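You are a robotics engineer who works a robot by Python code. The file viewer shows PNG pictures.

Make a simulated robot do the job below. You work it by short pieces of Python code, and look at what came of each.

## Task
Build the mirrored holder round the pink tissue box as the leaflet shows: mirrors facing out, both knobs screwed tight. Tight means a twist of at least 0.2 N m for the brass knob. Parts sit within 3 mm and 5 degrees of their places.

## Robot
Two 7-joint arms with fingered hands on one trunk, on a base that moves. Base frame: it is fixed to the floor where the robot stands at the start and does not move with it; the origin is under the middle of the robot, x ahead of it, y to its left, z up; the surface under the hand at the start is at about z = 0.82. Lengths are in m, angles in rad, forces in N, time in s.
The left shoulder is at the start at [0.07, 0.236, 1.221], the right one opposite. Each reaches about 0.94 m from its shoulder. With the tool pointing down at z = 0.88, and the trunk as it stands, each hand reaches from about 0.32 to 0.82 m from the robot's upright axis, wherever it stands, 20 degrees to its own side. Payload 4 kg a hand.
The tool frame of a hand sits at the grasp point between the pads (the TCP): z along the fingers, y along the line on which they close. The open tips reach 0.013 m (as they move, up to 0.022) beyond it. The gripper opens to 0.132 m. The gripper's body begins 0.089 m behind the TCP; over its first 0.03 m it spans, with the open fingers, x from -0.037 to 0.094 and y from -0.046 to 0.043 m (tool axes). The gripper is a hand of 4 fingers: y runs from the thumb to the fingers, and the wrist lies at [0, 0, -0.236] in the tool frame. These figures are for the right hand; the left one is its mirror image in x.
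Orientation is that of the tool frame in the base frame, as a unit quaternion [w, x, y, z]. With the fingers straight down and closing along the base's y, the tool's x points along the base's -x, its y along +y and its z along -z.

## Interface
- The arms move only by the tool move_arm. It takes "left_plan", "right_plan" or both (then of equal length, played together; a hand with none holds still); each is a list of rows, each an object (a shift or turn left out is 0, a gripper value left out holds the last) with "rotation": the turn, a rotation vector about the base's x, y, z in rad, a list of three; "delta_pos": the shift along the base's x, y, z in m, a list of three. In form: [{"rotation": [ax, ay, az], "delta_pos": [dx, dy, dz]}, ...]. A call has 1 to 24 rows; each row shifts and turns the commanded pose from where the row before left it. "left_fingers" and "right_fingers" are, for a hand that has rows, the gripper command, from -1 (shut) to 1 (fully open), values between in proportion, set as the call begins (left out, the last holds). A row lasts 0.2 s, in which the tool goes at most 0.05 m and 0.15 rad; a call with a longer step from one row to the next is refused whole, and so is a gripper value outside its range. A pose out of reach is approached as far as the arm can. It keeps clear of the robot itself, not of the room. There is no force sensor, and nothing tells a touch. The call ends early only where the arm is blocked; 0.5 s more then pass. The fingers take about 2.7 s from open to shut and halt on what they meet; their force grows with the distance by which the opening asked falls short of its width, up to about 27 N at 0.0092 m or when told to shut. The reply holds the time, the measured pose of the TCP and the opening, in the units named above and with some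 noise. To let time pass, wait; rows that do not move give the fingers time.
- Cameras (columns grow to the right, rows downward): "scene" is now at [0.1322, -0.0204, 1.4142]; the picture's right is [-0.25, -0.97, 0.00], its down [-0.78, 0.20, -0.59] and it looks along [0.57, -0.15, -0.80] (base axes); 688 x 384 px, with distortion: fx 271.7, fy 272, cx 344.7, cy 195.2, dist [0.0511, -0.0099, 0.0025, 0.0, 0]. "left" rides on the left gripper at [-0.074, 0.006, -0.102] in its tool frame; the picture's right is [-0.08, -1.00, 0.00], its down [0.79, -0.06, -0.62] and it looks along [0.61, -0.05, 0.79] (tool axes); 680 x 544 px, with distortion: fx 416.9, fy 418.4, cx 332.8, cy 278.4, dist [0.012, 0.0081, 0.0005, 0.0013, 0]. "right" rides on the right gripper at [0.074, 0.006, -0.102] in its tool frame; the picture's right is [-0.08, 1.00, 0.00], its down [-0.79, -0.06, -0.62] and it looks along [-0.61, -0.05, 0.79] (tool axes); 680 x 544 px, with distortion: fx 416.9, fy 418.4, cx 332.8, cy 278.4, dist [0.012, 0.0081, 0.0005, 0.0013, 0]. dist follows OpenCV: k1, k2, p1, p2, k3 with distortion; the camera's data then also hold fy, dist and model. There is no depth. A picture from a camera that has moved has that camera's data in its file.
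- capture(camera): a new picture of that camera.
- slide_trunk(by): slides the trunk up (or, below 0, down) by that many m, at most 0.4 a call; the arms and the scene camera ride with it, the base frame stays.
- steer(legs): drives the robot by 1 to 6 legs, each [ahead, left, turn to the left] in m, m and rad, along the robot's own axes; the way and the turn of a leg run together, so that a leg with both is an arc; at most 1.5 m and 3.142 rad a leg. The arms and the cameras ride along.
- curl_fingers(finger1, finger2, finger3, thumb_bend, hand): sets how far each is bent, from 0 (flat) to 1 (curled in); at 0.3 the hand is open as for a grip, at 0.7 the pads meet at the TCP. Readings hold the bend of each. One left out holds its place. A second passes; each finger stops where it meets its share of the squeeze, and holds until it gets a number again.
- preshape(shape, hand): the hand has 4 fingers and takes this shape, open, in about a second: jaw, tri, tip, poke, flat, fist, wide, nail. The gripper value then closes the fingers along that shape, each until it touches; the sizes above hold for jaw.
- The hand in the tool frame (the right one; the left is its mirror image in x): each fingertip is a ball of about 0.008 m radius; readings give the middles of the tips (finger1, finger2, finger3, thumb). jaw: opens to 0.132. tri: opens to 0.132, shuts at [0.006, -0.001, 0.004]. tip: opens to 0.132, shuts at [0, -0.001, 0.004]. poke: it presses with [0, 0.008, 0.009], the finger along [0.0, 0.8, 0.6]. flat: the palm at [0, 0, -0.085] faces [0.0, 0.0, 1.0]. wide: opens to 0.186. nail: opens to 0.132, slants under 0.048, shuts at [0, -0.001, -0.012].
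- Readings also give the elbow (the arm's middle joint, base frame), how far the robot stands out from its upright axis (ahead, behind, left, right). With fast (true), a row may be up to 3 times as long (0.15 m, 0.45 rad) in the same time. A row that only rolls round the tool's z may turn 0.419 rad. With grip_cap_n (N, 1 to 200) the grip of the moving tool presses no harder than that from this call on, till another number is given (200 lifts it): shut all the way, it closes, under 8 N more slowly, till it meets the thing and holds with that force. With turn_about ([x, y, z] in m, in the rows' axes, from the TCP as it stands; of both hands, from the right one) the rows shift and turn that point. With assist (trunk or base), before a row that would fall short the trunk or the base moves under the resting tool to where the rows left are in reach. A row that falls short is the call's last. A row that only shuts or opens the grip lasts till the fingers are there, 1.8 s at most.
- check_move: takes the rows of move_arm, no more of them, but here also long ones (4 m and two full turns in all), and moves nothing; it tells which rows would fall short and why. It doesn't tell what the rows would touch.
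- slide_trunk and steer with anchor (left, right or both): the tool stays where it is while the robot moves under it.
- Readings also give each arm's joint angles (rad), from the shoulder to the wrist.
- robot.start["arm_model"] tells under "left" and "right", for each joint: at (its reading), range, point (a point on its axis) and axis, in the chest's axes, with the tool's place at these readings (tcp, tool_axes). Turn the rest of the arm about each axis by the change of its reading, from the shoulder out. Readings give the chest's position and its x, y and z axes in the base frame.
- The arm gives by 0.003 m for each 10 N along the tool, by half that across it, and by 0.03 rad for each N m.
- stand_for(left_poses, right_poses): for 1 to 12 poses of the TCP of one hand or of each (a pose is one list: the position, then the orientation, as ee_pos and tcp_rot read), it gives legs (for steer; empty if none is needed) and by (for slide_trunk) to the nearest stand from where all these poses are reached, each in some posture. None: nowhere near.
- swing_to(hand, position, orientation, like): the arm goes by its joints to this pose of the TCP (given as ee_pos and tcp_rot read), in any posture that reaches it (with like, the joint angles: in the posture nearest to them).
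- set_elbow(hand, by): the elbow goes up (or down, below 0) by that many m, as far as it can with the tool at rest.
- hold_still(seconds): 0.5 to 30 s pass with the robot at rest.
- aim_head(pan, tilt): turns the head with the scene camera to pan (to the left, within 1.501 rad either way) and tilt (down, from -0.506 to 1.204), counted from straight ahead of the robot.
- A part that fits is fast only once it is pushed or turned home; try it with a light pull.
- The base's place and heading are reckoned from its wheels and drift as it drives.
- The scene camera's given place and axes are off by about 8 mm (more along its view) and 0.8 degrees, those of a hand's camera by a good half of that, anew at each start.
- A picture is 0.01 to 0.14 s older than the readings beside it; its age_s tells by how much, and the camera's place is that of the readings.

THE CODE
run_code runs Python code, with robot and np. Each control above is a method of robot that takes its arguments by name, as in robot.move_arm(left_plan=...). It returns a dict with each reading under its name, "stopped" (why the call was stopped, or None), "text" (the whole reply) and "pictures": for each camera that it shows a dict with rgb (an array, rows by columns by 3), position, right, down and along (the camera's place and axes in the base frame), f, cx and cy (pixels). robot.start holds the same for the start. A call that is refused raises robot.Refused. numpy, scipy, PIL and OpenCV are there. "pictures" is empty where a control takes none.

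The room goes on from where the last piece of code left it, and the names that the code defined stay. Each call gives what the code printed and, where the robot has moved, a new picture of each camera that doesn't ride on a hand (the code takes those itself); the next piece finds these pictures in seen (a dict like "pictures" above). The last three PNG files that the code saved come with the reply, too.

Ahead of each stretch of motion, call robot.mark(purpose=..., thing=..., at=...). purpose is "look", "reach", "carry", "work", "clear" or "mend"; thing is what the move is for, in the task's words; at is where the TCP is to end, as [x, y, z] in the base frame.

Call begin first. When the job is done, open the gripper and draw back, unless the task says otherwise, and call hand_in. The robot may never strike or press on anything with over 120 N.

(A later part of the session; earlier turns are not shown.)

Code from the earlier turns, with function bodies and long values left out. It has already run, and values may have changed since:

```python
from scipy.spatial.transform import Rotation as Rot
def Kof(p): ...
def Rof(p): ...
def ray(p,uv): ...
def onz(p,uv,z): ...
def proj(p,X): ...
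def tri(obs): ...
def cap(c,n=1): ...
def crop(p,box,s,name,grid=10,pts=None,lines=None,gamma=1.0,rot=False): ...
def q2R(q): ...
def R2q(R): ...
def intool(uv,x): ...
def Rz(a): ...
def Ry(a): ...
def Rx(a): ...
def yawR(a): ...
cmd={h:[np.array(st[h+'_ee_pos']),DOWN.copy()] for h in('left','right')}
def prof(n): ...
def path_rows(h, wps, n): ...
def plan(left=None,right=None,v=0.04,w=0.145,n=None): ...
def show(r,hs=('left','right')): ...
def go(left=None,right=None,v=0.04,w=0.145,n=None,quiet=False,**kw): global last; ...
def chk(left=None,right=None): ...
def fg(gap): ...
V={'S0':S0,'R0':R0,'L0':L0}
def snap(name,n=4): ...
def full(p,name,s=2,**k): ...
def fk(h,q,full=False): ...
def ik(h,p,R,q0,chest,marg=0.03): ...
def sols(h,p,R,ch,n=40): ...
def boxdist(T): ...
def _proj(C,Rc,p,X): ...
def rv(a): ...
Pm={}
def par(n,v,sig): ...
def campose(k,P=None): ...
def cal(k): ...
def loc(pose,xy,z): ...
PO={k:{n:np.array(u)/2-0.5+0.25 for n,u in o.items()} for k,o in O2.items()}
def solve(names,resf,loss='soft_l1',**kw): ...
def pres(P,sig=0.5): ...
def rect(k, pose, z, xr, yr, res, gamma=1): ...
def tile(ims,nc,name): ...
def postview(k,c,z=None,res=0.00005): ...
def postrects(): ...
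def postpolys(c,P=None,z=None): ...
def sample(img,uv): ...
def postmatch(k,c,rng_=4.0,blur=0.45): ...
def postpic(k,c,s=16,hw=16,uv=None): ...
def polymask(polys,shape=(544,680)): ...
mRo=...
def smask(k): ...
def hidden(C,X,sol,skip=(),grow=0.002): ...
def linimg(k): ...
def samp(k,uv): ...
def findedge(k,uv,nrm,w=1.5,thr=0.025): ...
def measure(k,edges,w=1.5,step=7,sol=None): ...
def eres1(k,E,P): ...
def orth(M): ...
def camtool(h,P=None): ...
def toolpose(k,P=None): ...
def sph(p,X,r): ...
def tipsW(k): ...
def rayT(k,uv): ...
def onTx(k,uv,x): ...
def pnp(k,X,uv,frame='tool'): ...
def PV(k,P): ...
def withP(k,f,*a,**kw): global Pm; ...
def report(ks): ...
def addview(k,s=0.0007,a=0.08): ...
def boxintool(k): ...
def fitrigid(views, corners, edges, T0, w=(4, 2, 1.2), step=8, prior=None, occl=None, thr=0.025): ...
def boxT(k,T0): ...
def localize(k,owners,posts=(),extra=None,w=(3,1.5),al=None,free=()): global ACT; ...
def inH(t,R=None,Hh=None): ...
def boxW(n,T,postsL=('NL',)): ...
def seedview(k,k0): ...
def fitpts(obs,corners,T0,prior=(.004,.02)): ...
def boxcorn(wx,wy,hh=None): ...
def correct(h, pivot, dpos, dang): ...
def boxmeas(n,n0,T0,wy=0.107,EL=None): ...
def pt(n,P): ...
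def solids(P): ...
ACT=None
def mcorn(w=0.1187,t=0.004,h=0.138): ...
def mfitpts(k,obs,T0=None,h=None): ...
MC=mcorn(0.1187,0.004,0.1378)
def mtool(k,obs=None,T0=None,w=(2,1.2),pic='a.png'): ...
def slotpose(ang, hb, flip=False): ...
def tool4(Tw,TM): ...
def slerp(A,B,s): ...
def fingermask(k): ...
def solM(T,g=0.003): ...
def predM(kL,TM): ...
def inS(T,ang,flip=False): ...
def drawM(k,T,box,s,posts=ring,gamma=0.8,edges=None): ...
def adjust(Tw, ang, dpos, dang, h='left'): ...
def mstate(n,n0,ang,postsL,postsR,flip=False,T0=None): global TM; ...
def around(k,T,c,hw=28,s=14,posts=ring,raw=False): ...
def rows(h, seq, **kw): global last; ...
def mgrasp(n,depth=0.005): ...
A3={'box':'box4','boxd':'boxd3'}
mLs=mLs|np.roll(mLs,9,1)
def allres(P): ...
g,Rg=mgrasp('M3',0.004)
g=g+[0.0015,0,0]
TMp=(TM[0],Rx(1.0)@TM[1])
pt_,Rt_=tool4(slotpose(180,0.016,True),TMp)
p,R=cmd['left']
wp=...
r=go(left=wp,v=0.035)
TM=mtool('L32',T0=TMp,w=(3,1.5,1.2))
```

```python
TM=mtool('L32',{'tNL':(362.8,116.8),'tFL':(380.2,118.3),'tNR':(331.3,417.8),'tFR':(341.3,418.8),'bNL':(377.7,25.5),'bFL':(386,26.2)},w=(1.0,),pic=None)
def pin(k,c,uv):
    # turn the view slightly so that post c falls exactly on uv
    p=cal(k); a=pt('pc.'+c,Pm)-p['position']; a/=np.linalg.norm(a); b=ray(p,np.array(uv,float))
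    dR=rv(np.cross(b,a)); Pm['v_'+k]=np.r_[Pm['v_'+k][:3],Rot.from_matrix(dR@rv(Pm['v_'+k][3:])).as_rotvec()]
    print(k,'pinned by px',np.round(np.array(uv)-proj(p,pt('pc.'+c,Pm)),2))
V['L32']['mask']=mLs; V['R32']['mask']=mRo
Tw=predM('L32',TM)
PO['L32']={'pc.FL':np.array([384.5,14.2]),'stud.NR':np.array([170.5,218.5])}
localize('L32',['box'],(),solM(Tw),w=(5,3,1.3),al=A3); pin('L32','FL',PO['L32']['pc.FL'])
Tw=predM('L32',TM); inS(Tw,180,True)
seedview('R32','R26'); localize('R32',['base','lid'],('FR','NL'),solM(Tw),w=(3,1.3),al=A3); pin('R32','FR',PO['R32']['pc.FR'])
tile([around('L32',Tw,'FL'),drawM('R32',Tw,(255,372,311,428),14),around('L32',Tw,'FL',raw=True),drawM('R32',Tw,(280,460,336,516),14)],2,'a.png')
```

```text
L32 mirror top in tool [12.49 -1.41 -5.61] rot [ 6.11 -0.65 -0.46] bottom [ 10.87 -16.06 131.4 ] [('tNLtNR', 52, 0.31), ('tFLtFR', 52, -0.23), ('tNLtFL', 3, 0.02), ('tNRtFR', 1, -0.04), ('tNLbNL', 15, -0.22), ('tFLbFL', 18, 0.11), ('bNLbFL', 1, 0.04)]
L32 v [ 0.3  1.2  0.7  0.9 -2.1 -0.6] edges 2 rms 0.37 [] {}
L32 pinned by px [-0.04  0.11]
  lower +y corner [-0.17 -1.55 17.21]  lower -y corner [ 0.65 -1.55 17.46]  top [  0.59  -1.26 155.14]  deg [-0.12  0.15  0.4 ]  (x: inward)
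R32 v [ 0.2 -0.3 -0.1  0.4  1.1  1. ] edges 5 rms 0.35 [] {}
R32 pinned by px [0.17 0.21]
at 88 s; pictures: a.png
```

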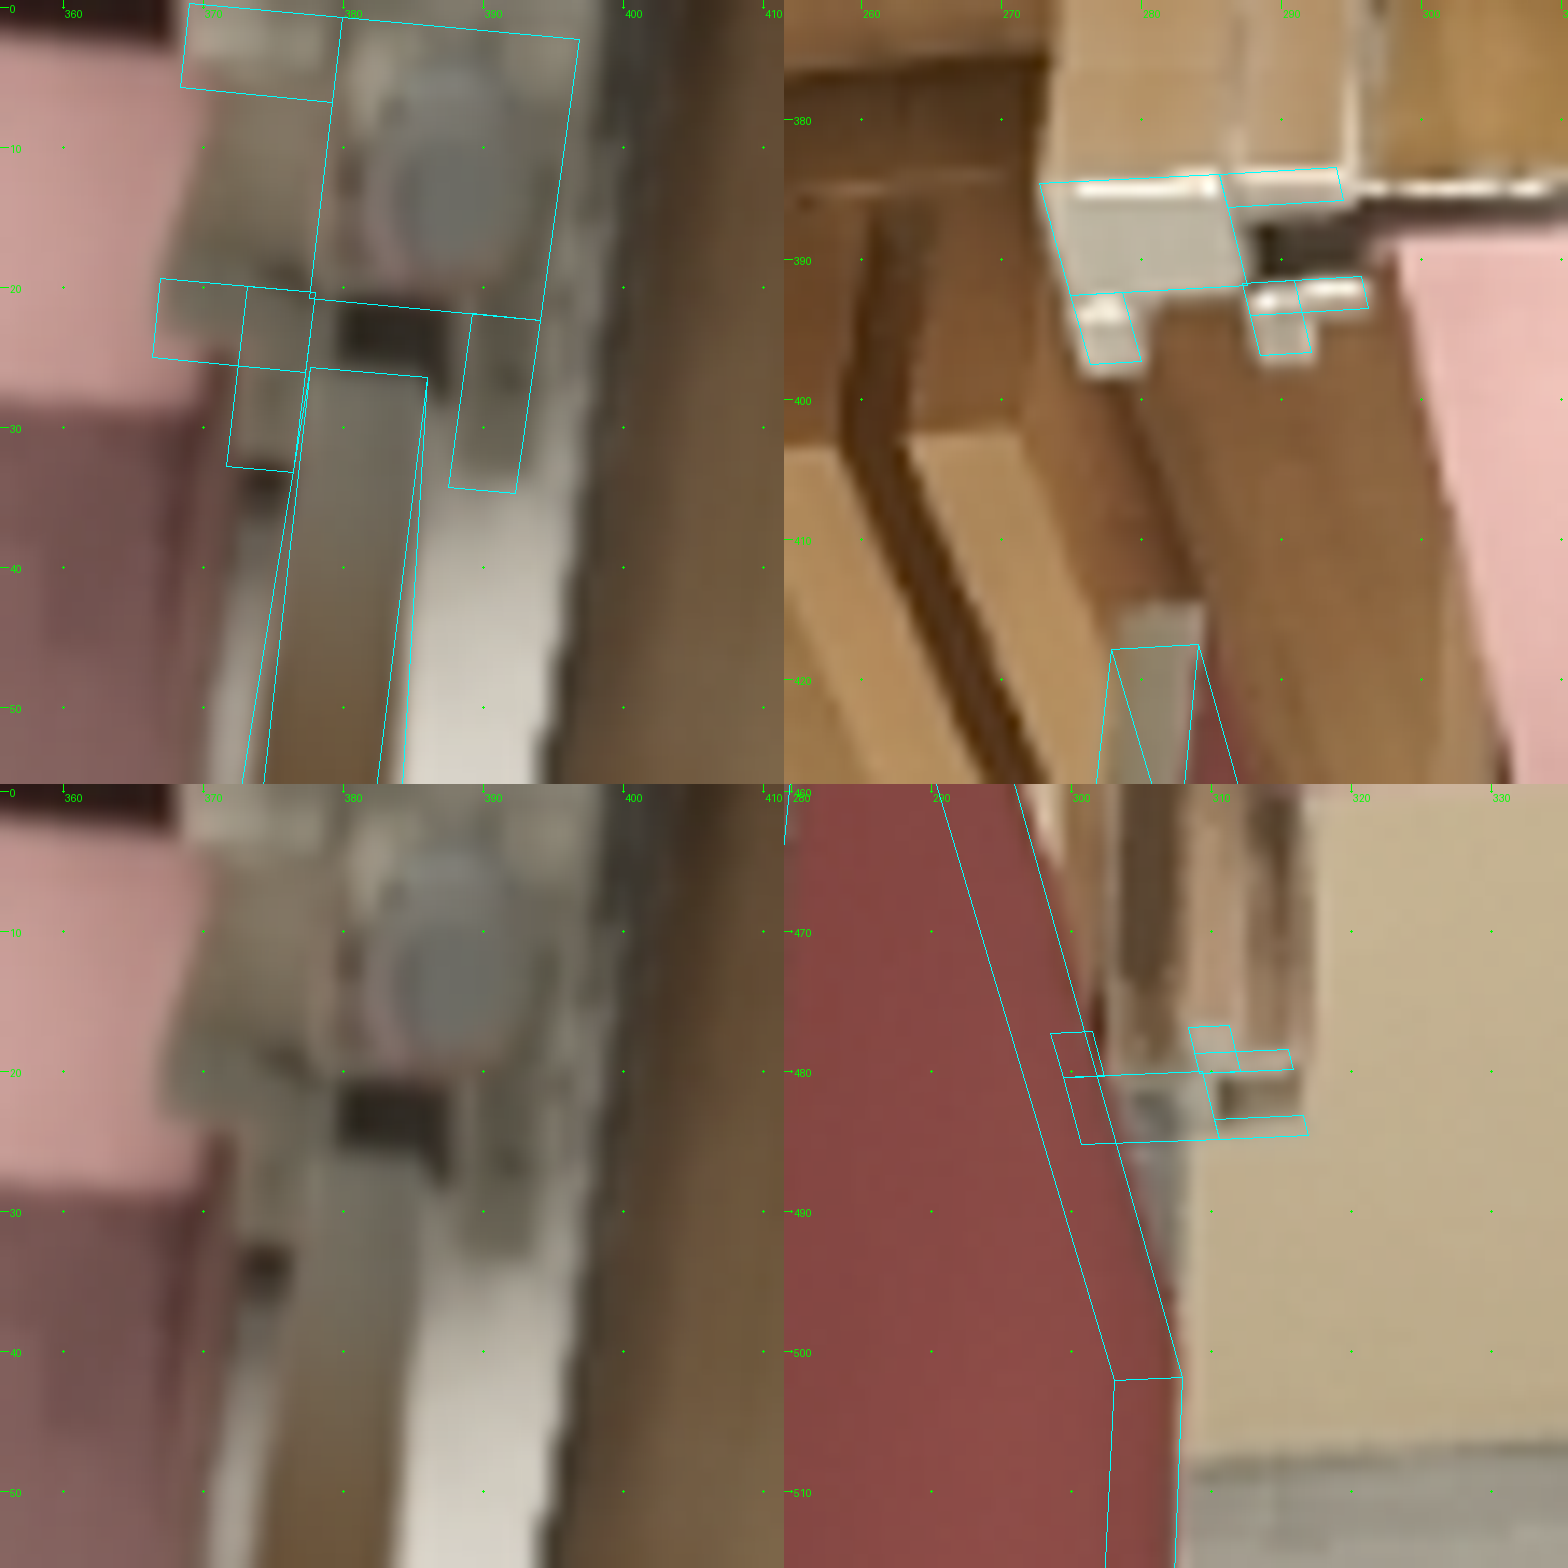

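```python
def joint(kL,kR,obsR,TM,edgesR=()):
    global ACT
    ACT=[kL]; CR,RR=campose(kR)
    def f(P):
        t,R=toolpose(kL,P); tw,Rw=t+R@TM[0],R@TM[1]
        return np.r_[allres(P),((_proj(CR,RR,V[kR],[tw+Rw@np.array(MC[n]) for n in obsR])-np.array(list(obsR.values())))/0.3).ravel()]
    s=solve(['v_'+kL],f); print('R resid',np.round(f(Pm)[-2*len(obsR):]*0.3,2)); report([kL]); ACT=None
    return predM(kL,TM)
PO['L32']['pc.FL']=np.array([384.6,13.6])
Tw=joint('L32','R32',{'bFR':(278.3,414.7),'bNR':(284.4,414.4)},TM); o,a=inS(Tw,180,True)
p,R=adjust(Tw,180,[-o[0]+0.5,-o[1],3.3-o[2]],[-a[0]*0.7,0,-a[2]]); print((p-cmd['left'][0])*1000)
r=go(left=(p,R),n=3)
for k in('L33','R33'): snap(k); addview(k)
TM=mtool('L33',T0=TM,w=(2,1.0),pic=None)
tile([crop(V['L33'],(357,0,413,56),14,'tmp.jpg',gamma=0.7),crop(V['R33'],(262,372,306,416),18,'tmp.jpg',gamma=0.8)],2,'a.png'); crop(V['L33'],(150,190,200,240),12,'b.png')
```

```text
R resid [0.17 0.63 0.24 0.59]
L32 v [ 0.5  0.5 -0.7  2.  -0.7 -1.6] edges 2 rms 0.47 [] {'stud.NR': [-0.2, 1.4]}
  lower +y corner [ 0.13 -1.1  15.67]  lower -y corner [ 0.82 -1.1  16.02]  top [  0.62  -0.69 153.64]  deg [-0.17  0.06  0.34]  (x: inward)
[ -0.0146  -0.8186 -12.5679]
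t 88.7 stopped None
  left [0.5462, -0.0506, 1.1295] err mm [-1.6  1.   1.8] deg [0.09 0.02 0.16] gap 0.0009 q [2.379, -0.073, -2.072, 1.389, -1.203, 0.993, -0.236]
L33 mirror top in tool [12.44 -1.39 -5.39] rot [ 6.28 -0.81 -0.6 ] bottom [ 10.41 -16.45 131.57] [('tNLtNR', 50, 0.25), ('tFLtFR', 52, -0.15), ('tNLtFL', 3, 0.07), ('tNRtFR', 1, -0.03), ('tNLbNL', 14, -0.32), ('tFLbFL', 18, 0.14), ('bNLbFL', 1, 0.04)]
at 89 s; pictures: scene, a.png, b.png
```

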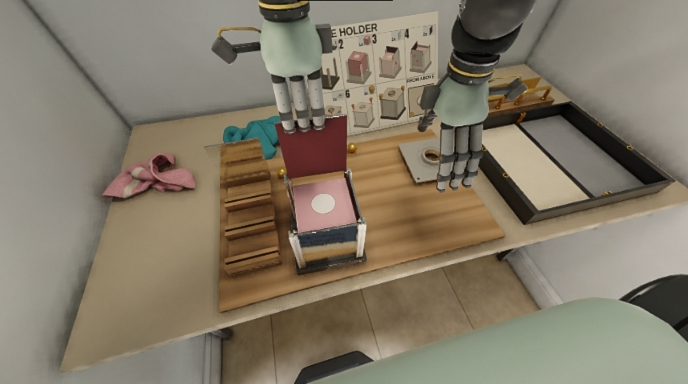

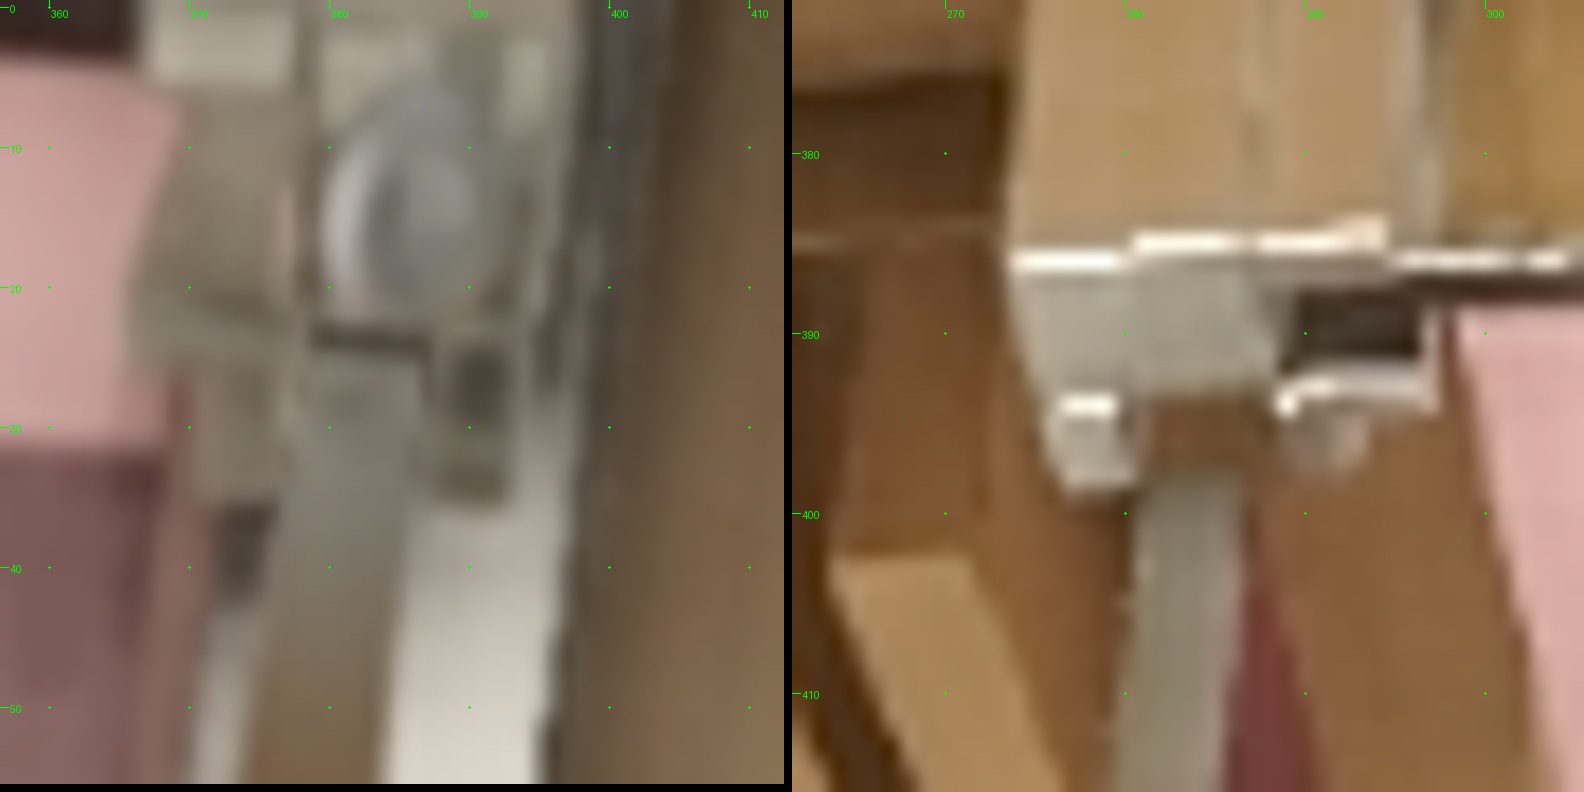

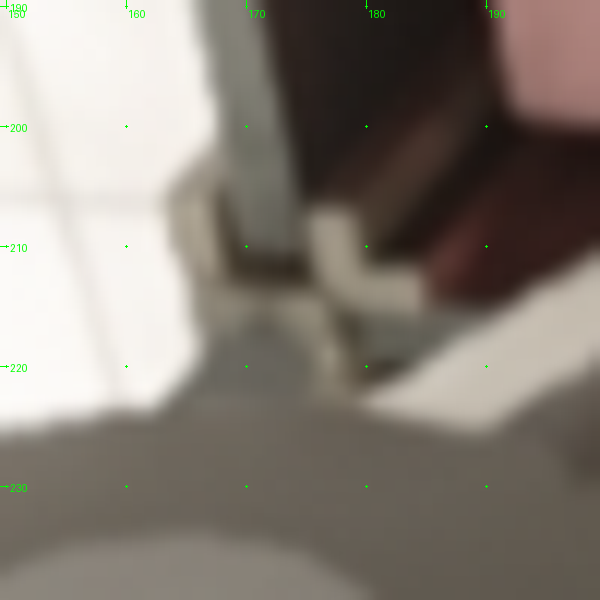

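```python
p,R=cmd['left']
r=rows('left',[(p+[0,0,-z/1000],R) for z in(1.5,4.5,7.5)])
for k in('L34','R34'): snap(k); addview(k)
TM=mtool('L34',T0=TM,w=(2,1.0),pic=None)
tile([crop(V['L34'],(357,0,413,56),14,'tmp.jpg',gamma=0.7),crop(V['R34'],(262,372,306,416),18,'tmp.jpg',gamma=0.8)],2,'a.png')
```

```text
t 89.7 stopped None
  left [0.5474, -0.0519, 1.121] err mm [-0.4 -0.3  0.8] deg [0.25 0.02 0.15] gap 0.0009 q [2.365, -0.07, -2.066, 1.398, -1.196, 0.974, -0.225]
L34 mirror top in tool [12.64 -1.47 -5.01] rot [ 6.24 -0.55 -0.65] bottom [ 11.23 -16.45 131.97] [('tNLtNR', 49, 0.29), ('tFLtFR', 57, -0.19), ('tNLtFL', 1, 0.02), ('tNRtFR', 1, -0.03), ('tNLbNL', 15, -0.03), ('tFLbFL', 17, 0.07), ('bNLbFL', 1, 0.01)]
at 90 s; pictures: scene, a.png
```

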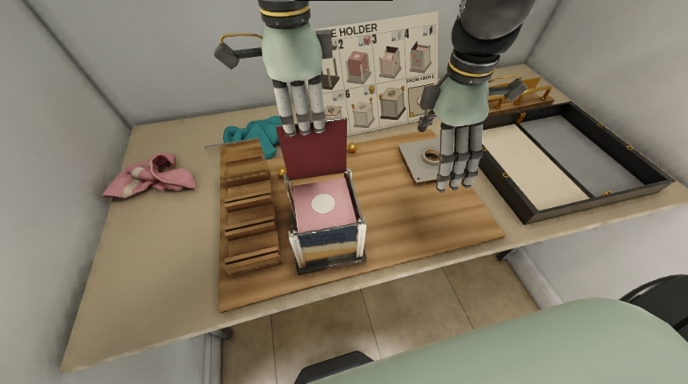

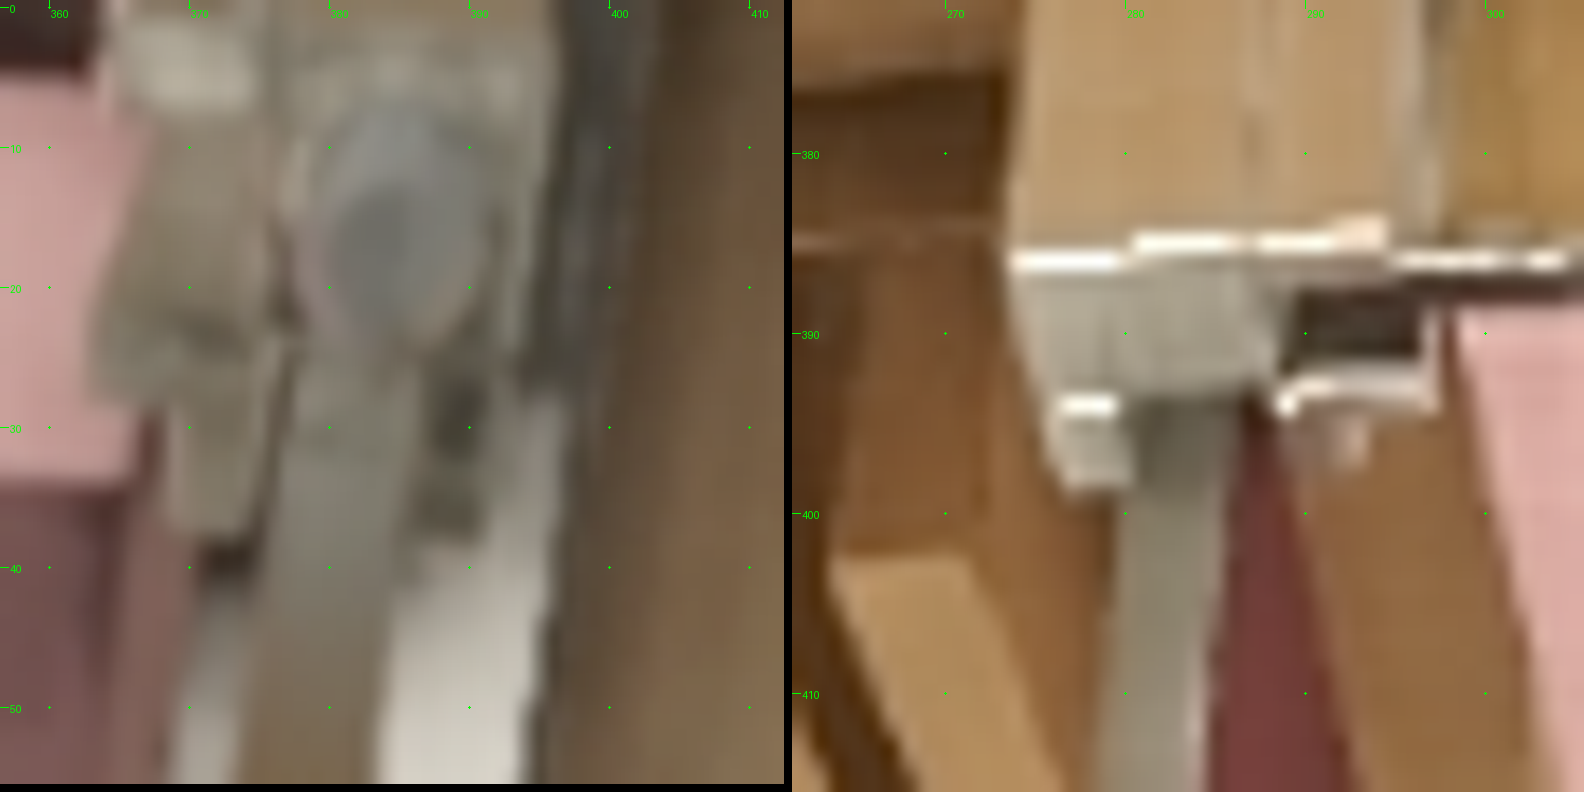

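```python
p,R=cmd['left']
r=go(left=[(p+[-0.0002,0,-0.015],R),(p+[-0.0004,0.0003,-0.128],R)],v=0.018)
for k in('L35','R35'): snap(k); addview(k)
full(V['L35'],'a.png',1); crop(V['R35'],(230,330,420,544),4,'b.png',grid=0)
```

```text
t 92.0 stopped None
  left [0.5481, -0.0519, 0.9933] err mm [ 0.7 -0.6  1.1] deg [-0.06  0.35  0.01] gap 0.0008 q [2.135, -0.038, -2.084, 1.52, -1.059, 0.696, -0.084]
at 92 s; pictures: scene, a.png, b.png
```

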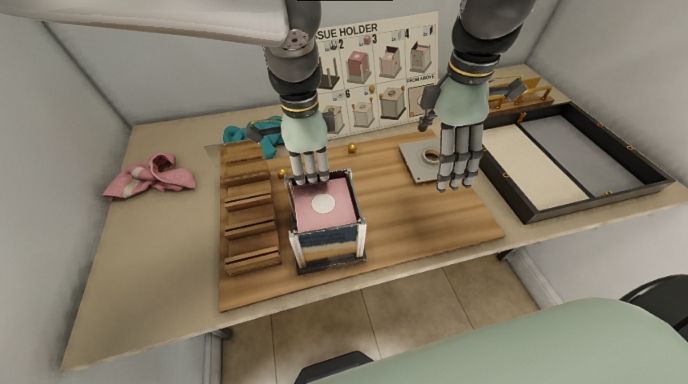

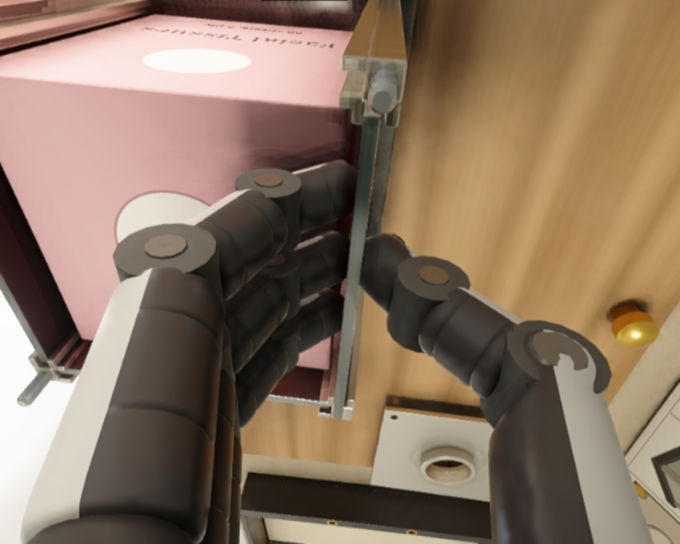

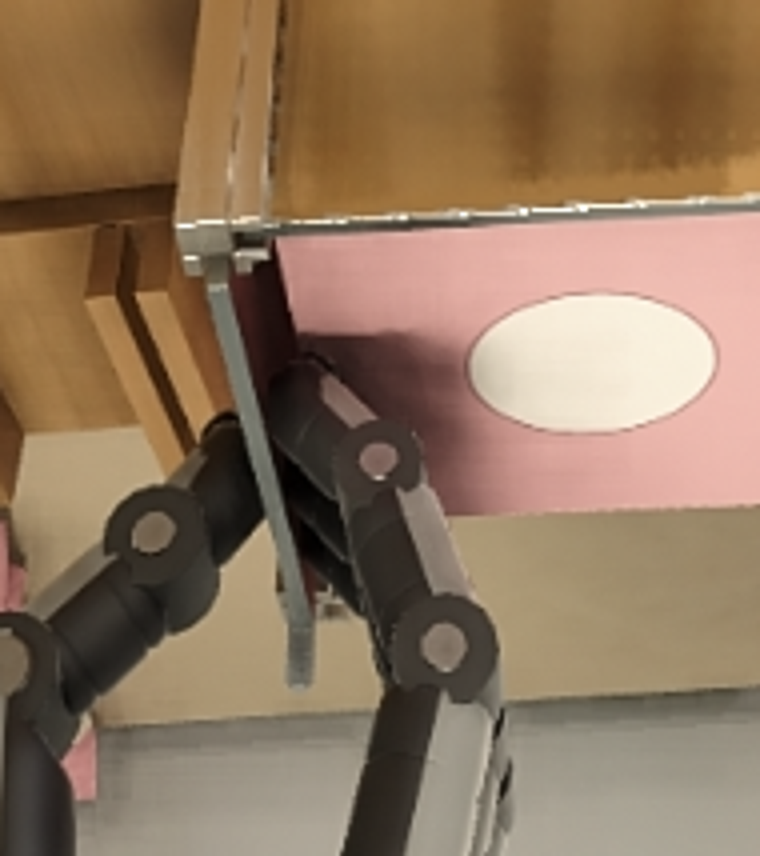

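```python
p30=cal('L30'); t3=predM('L30',mtool('L30',{'tNL':(350.3,115.5),'tFL':(367.8,116),'tNR':(321.7,418.7),'tFR':(331.5,419.3),'bNL':(342.3,26),'bFL':(350.7,26.5)},pic=None))[0]
A=onz(p30,np.array([(1345,378),(1168,652)])/2,t3[2]); print(t3,A)
Pm['M4']=np.array([A[:,0].mean(),0.1068,0,0])
robot.mark(purpose='clear',thing='mirror (far side)',at=(cmd['left'][0]+[0,0,0.04]).tolist())
r=go(left=tuple(cmd['left']),n=1,left_fingers=fg(0.012))
g,Rg=mgrasp('M4',0.005); p,R=cmd['left']; print(g)
robot.mark(purpose='reach',thing='mirror (left side)',at=g.tolist())
wp=[(p+[0,0,0.03],R),((0.575,-0.02,1.04),slerp(R,Rg,0.3)),((0.67,0.09,1.035),slerp(R,Rg,0.9)),(g+[0,0,0.03],Rg),(g,Rg)]
chk(left=wp)
r=go(left=wp,v=0.035,left_fingers=fg(0.024))
for k in('L36','R36','S36'): snap(k); addview(k)
full(V['L36'],'a.png',1); crop(V['R36'],(240,220,520,544),3,'b.png',grid=0)
tile([crop(V['L36'],(330,5,410,140),8,'tmp.jpg',gamma=0.7),crop(V['L36'],(300,310,380,445),8,'tmp.jpg',gamma=0.7)],2,'c.png')
```

```text
L30 mirror top in tool [12.58  1.91 -5.21] rot [ 0.14 -0.06  0.11] bottom [ 12.44   1.57 132.59] [('tNLtNR', 55, 0.31), ('tFLtFR', 54, -0.31), ('tNLtFL', 3, 0.14), ('tNRtFR', 1, -0.05), ('tNLbNL', 17, -0.24), ('tFLbFL', 18, 0.28), ('bNLbFL', 1, 0.07)]
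[0.6231 0.107  0.986 ] [[0.7033 0.1538 0.986 ]
 [0.7026 0.1058 0.986 ]]
t 93.5 stopped None
  left [0.5479, -0.052, 0.9932] err mm [ 0.5 -0.7  1. ] deg [-0.15  0.28  0.01] gap 0.0122 q [2.135, -0.037, -2.082, 1.52, -1.059, 0.695, -0.084]
[0.7035 0.1188 0.9774]
every row is in reach
left fingertips at the last pose, as now bent (base frame): [[0.689, 0.142, 0.974], [0.69, 0.119, 0.974], [0.689, 0.096, 0.974], [0.719, 0.119, 0.976]]
t 96.4 stopped None
  left [0.7031, 0.1193, 0.9795] err mm [-0.4  0.5  2.1] deg [-0.24  0.24  0.24] gap 0.0234 q [2.014, 0.143, -2.257, 1.161, -1.168, 0.642, -0.571]
at 96 s; pictures: scene, a.png, b.png, c.png
```

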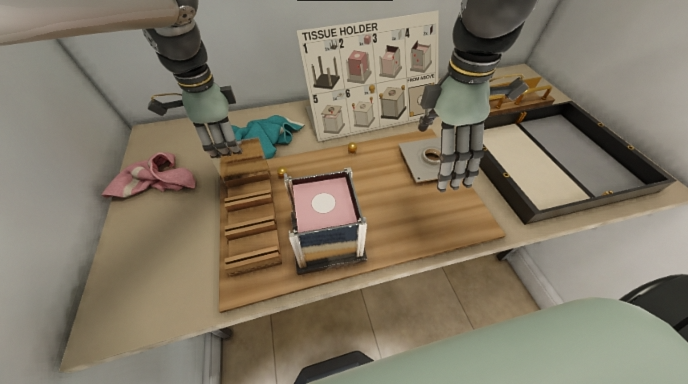

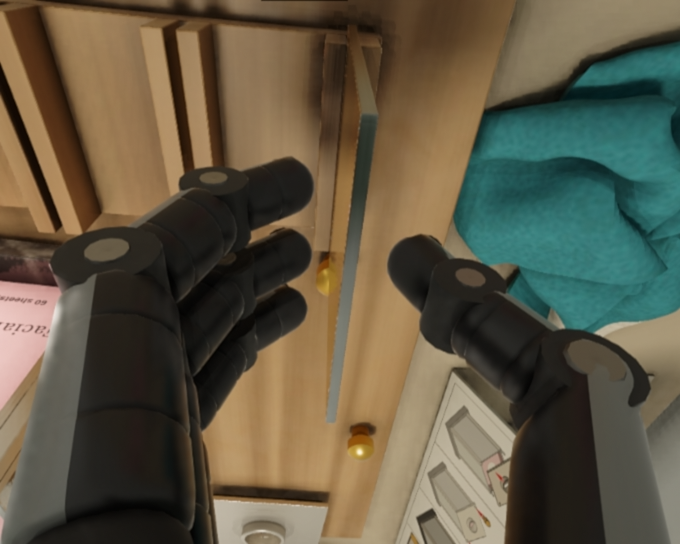

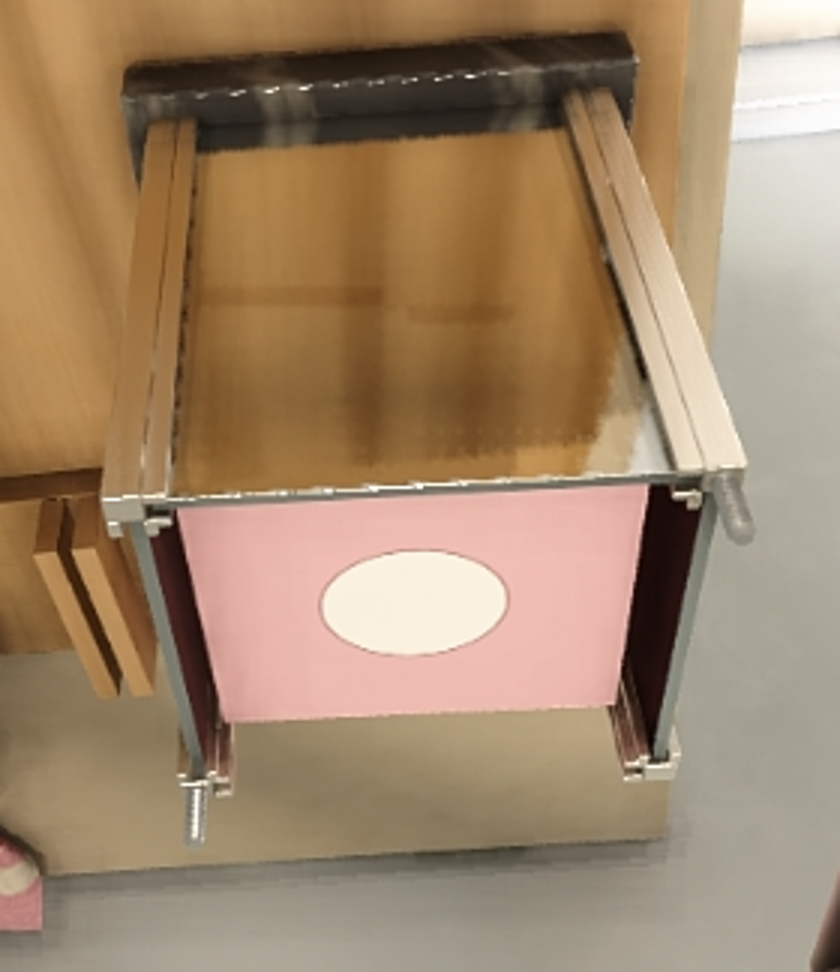

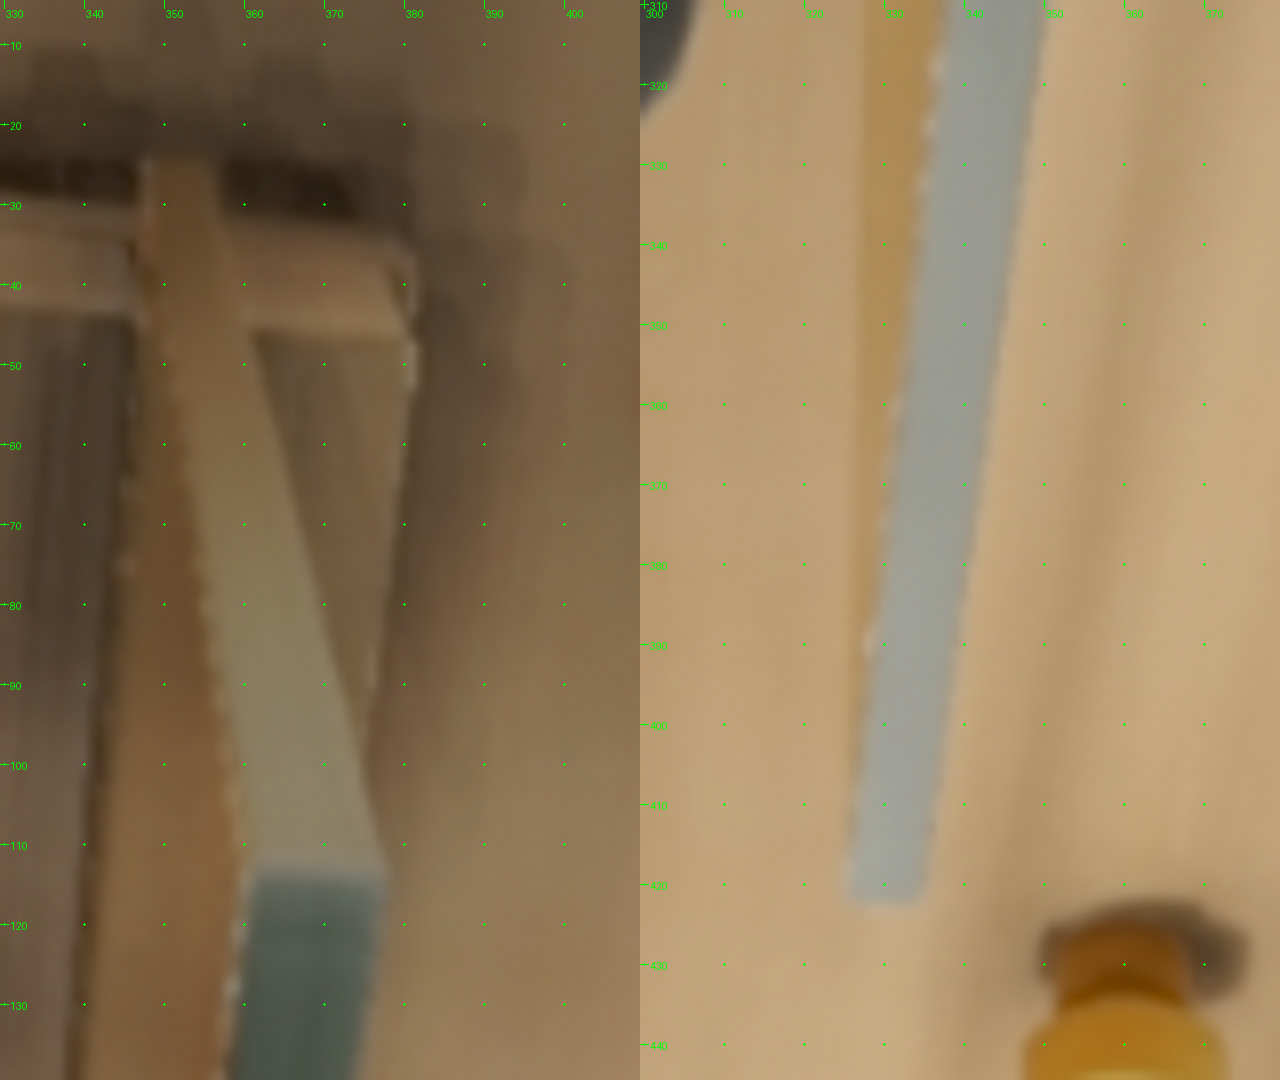

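```python
TM=mtool('L36',{'tNL':(360.7,113),'tFL':(378,114),'tNR':(325.3,422),'tFR':(334.8,422.5),'bNL':(348,24),'bFL':(356.5,24.5)},pic=None)
p,R=cmd['left']
r=rows('left',[(p,R)]*7,left_fingers=-1,grip_cap_n=20)
print(r['left_fingertips'])
robot.mark(purpose='carry',thing='mirror (left side)',at=[0.5,0.004,0.994])
assert r['left_finger_gap']<0.003
r=go(left=(p+[-0.002,0,0.035],R),v=0.012); print(r['left_fingertips'])
snap('L37'); addview('L37')
tile([crop(V['L37'],(330,5,410,140),8,'tmp.jpg',gamma=0.7),crop(V['L37'],(300,310,380,445),8,'tmp.jpg',gamma=0.7)],2,'c.png')
```

```text
L36 mirror top in tool [11.3   0.24 -7.51] rot [ 0.28 -0.06  0.33] bottom [ 11.15  -0.42 130.28] [('tNLtNR', 61, 0.24), ('tFLtFR', 62, -0.12), ('tNLtFL', 3, 0.08), ('tNRtFR', 2, -0.0), ('tNLbNL', 16, 0.33), ('tFLbFL', 17, -0.15), ('bNLbFL', 1, -0.03)]
t 99.7 stopped None
  left [0.7025, 0.1195, 0.9804] err mm [-1.   0.7  3. ] deg [-0.24  0.24  0.24] gap 0.0022 q [2.016, 0.145, -2.258, 1.161, -1.168, 0.644, -0.572]
[[-0.0236, 0.0057, 0.0033], [0.0001, 0.0056, 0.005], [0.0229, 0.0055, 0.0046], [0.0003, -0.0095, 0.0032]]
t 101.4 stopped None
  left [0.6994, 0.1201, 1.0142] err mm [-2.1  1.3  1.8] deg [-0.24  0.24  0.24] gap 0.002 q [2.072, 0.14, -2.255, 1.157, -1.213, 0.691, -0.597]
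[[-0.0236, 0.0057, 0.0033], [0.0001, 0.0056, 0.005], [0.0229, 0.0055, 0.0046], [0.0, -0.0104, 0.0017]]
at 101 s; pictures: scene, c.png
```

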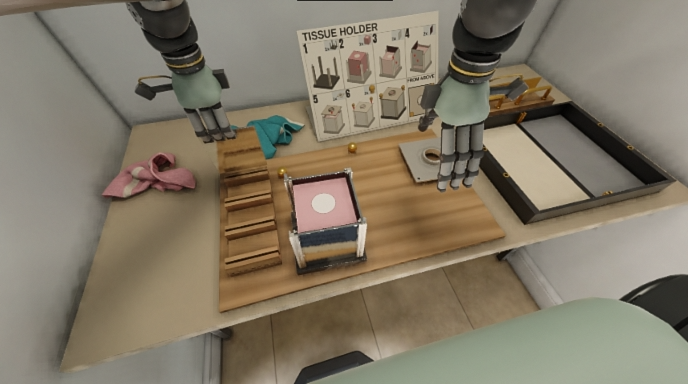

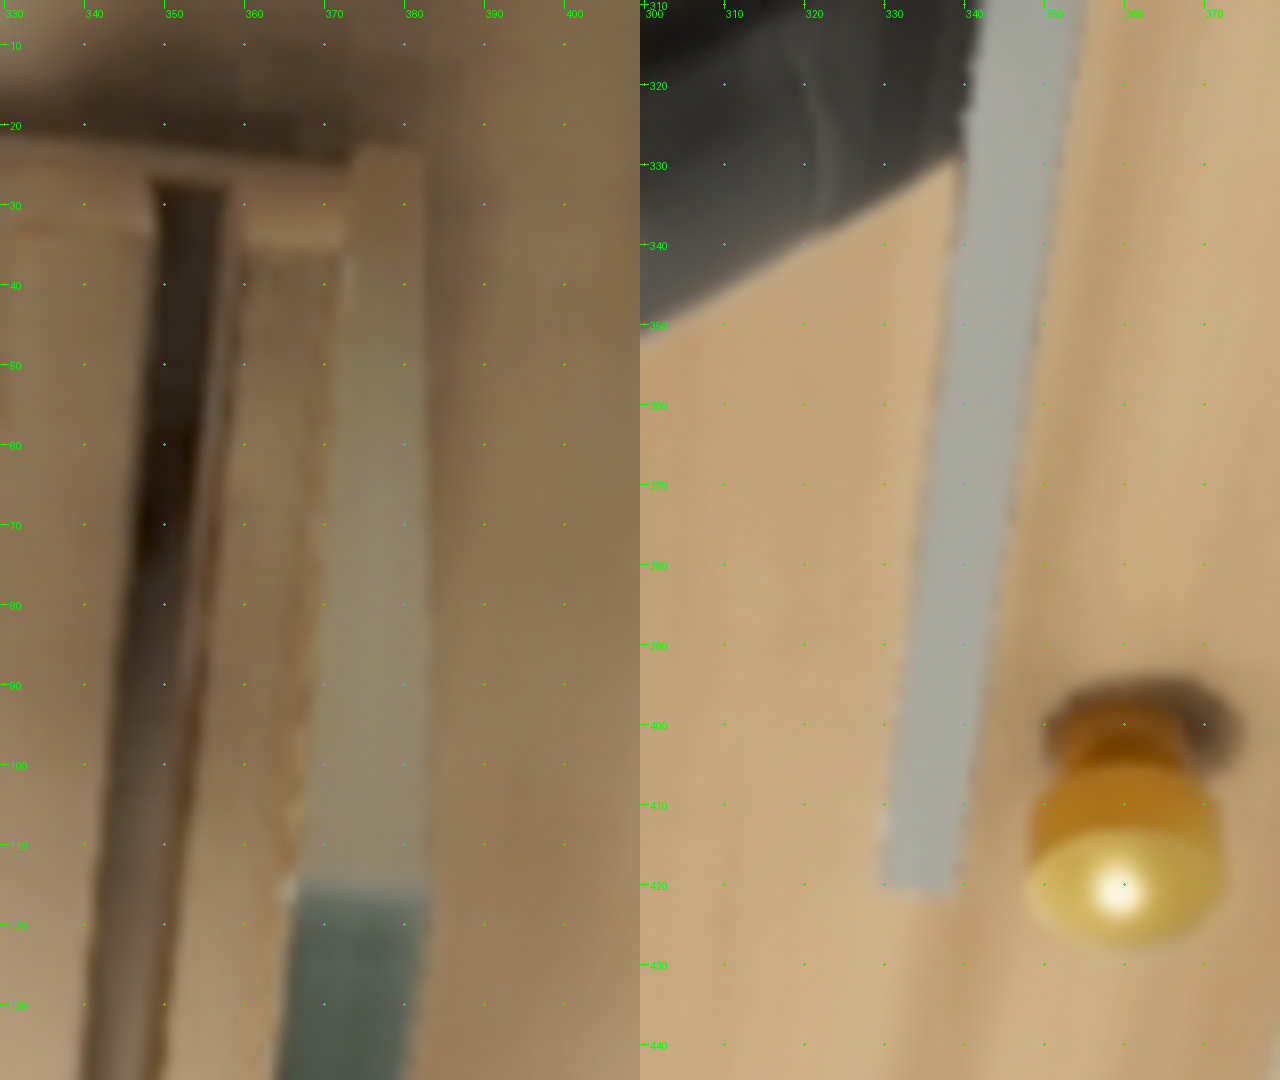

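```python
TM=mtool('L37',{'tNL':(366.3,115),'tFL':(383.3,116.5),'tNR':(329.5,421),'tFR':(339,421.7),'bNL':(373.7,22.7),'bFL':(382,23.5)},pic=None)
TMp=(TM[0],Rx(1.0)@TM[1])
pt_,Rt_=tool4(slotpose(-90,0.016),TMp); print(pt_)
p,R=cmd['left']
wp=[((0.655,0.118,1.08),slerp(R,Rt_,0.2)),((0.59,0.11,1.14),slerp(R,Rt_,0.55)),((0.535,0.06,1.149),slerp(R,Rt_,0.88)),(pt_+[0.006,0.015,0.006],Rt_),(pt_,Rt_)]
chk(left=wp)
r=go(left=wp,v=0.035)
for k in('L38','R38','S38'): snap(k); addview(k)
full(V['L38'],'b.png'); crop(V['R38'],(270,440,490,544),6,'c.png')
TM=mtool('L38',T0=TMp,w=(3,1.5,1.2))
```

```text
L37 mirror top in tool [11.54 -1.12 -7.48] rot [ 4.98 -0.82  0.27] bottom [  9.6  -13.08 129.78] [('tNLtNR', 59, 0.24), ('tFLtFR', 61, -0.16), ('tNLtFL', 3, 0.04), ('tNRtFR', 2, -0.01), ('tNLbNL', 16, -0.0), ('tFLbFL', 17, 0.05), ('bNLbFL', 1, 0.01)]
[0.501  0.0063 1.1388]
every row is in reach
left fingertips at the last pose, as now bent (base frame): [[0.523, 0.012, 1.137], [0.5, 0.013, 1.136], [0.477, 0.015, 1.137], [0.499, -0.003, 1.138]]
t 105.1 stopped None
  left [0.5013, 0.0064, 1.1401] err mm [0.3 0.1 1.3] deg [-0.03  0.28  0.24] gap 0.0017 q [2.557, 0.056, -2.075, 1.744, -1.108, 0.916, -1.606]
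L38 mirror top in tool [11.39 -1.05 -7.7 ] rot [ 6.6  -0.26 -0.08] bottom [ 10.74 -16.89 129.18] [('tNLtNR', 60, 0.08), ('tFLtFR', 60, -0.05), ('tNLtFL', 3, 0.06), ('tNRtFR', 2, -0.01), ('tNLbNL', 17, -0.03), ('tFLbFL', 12, 0.01), ('bNLbFL', 1, -0.01)]
at 105 s; pictures: scene, b.png, c.png, a.png
```

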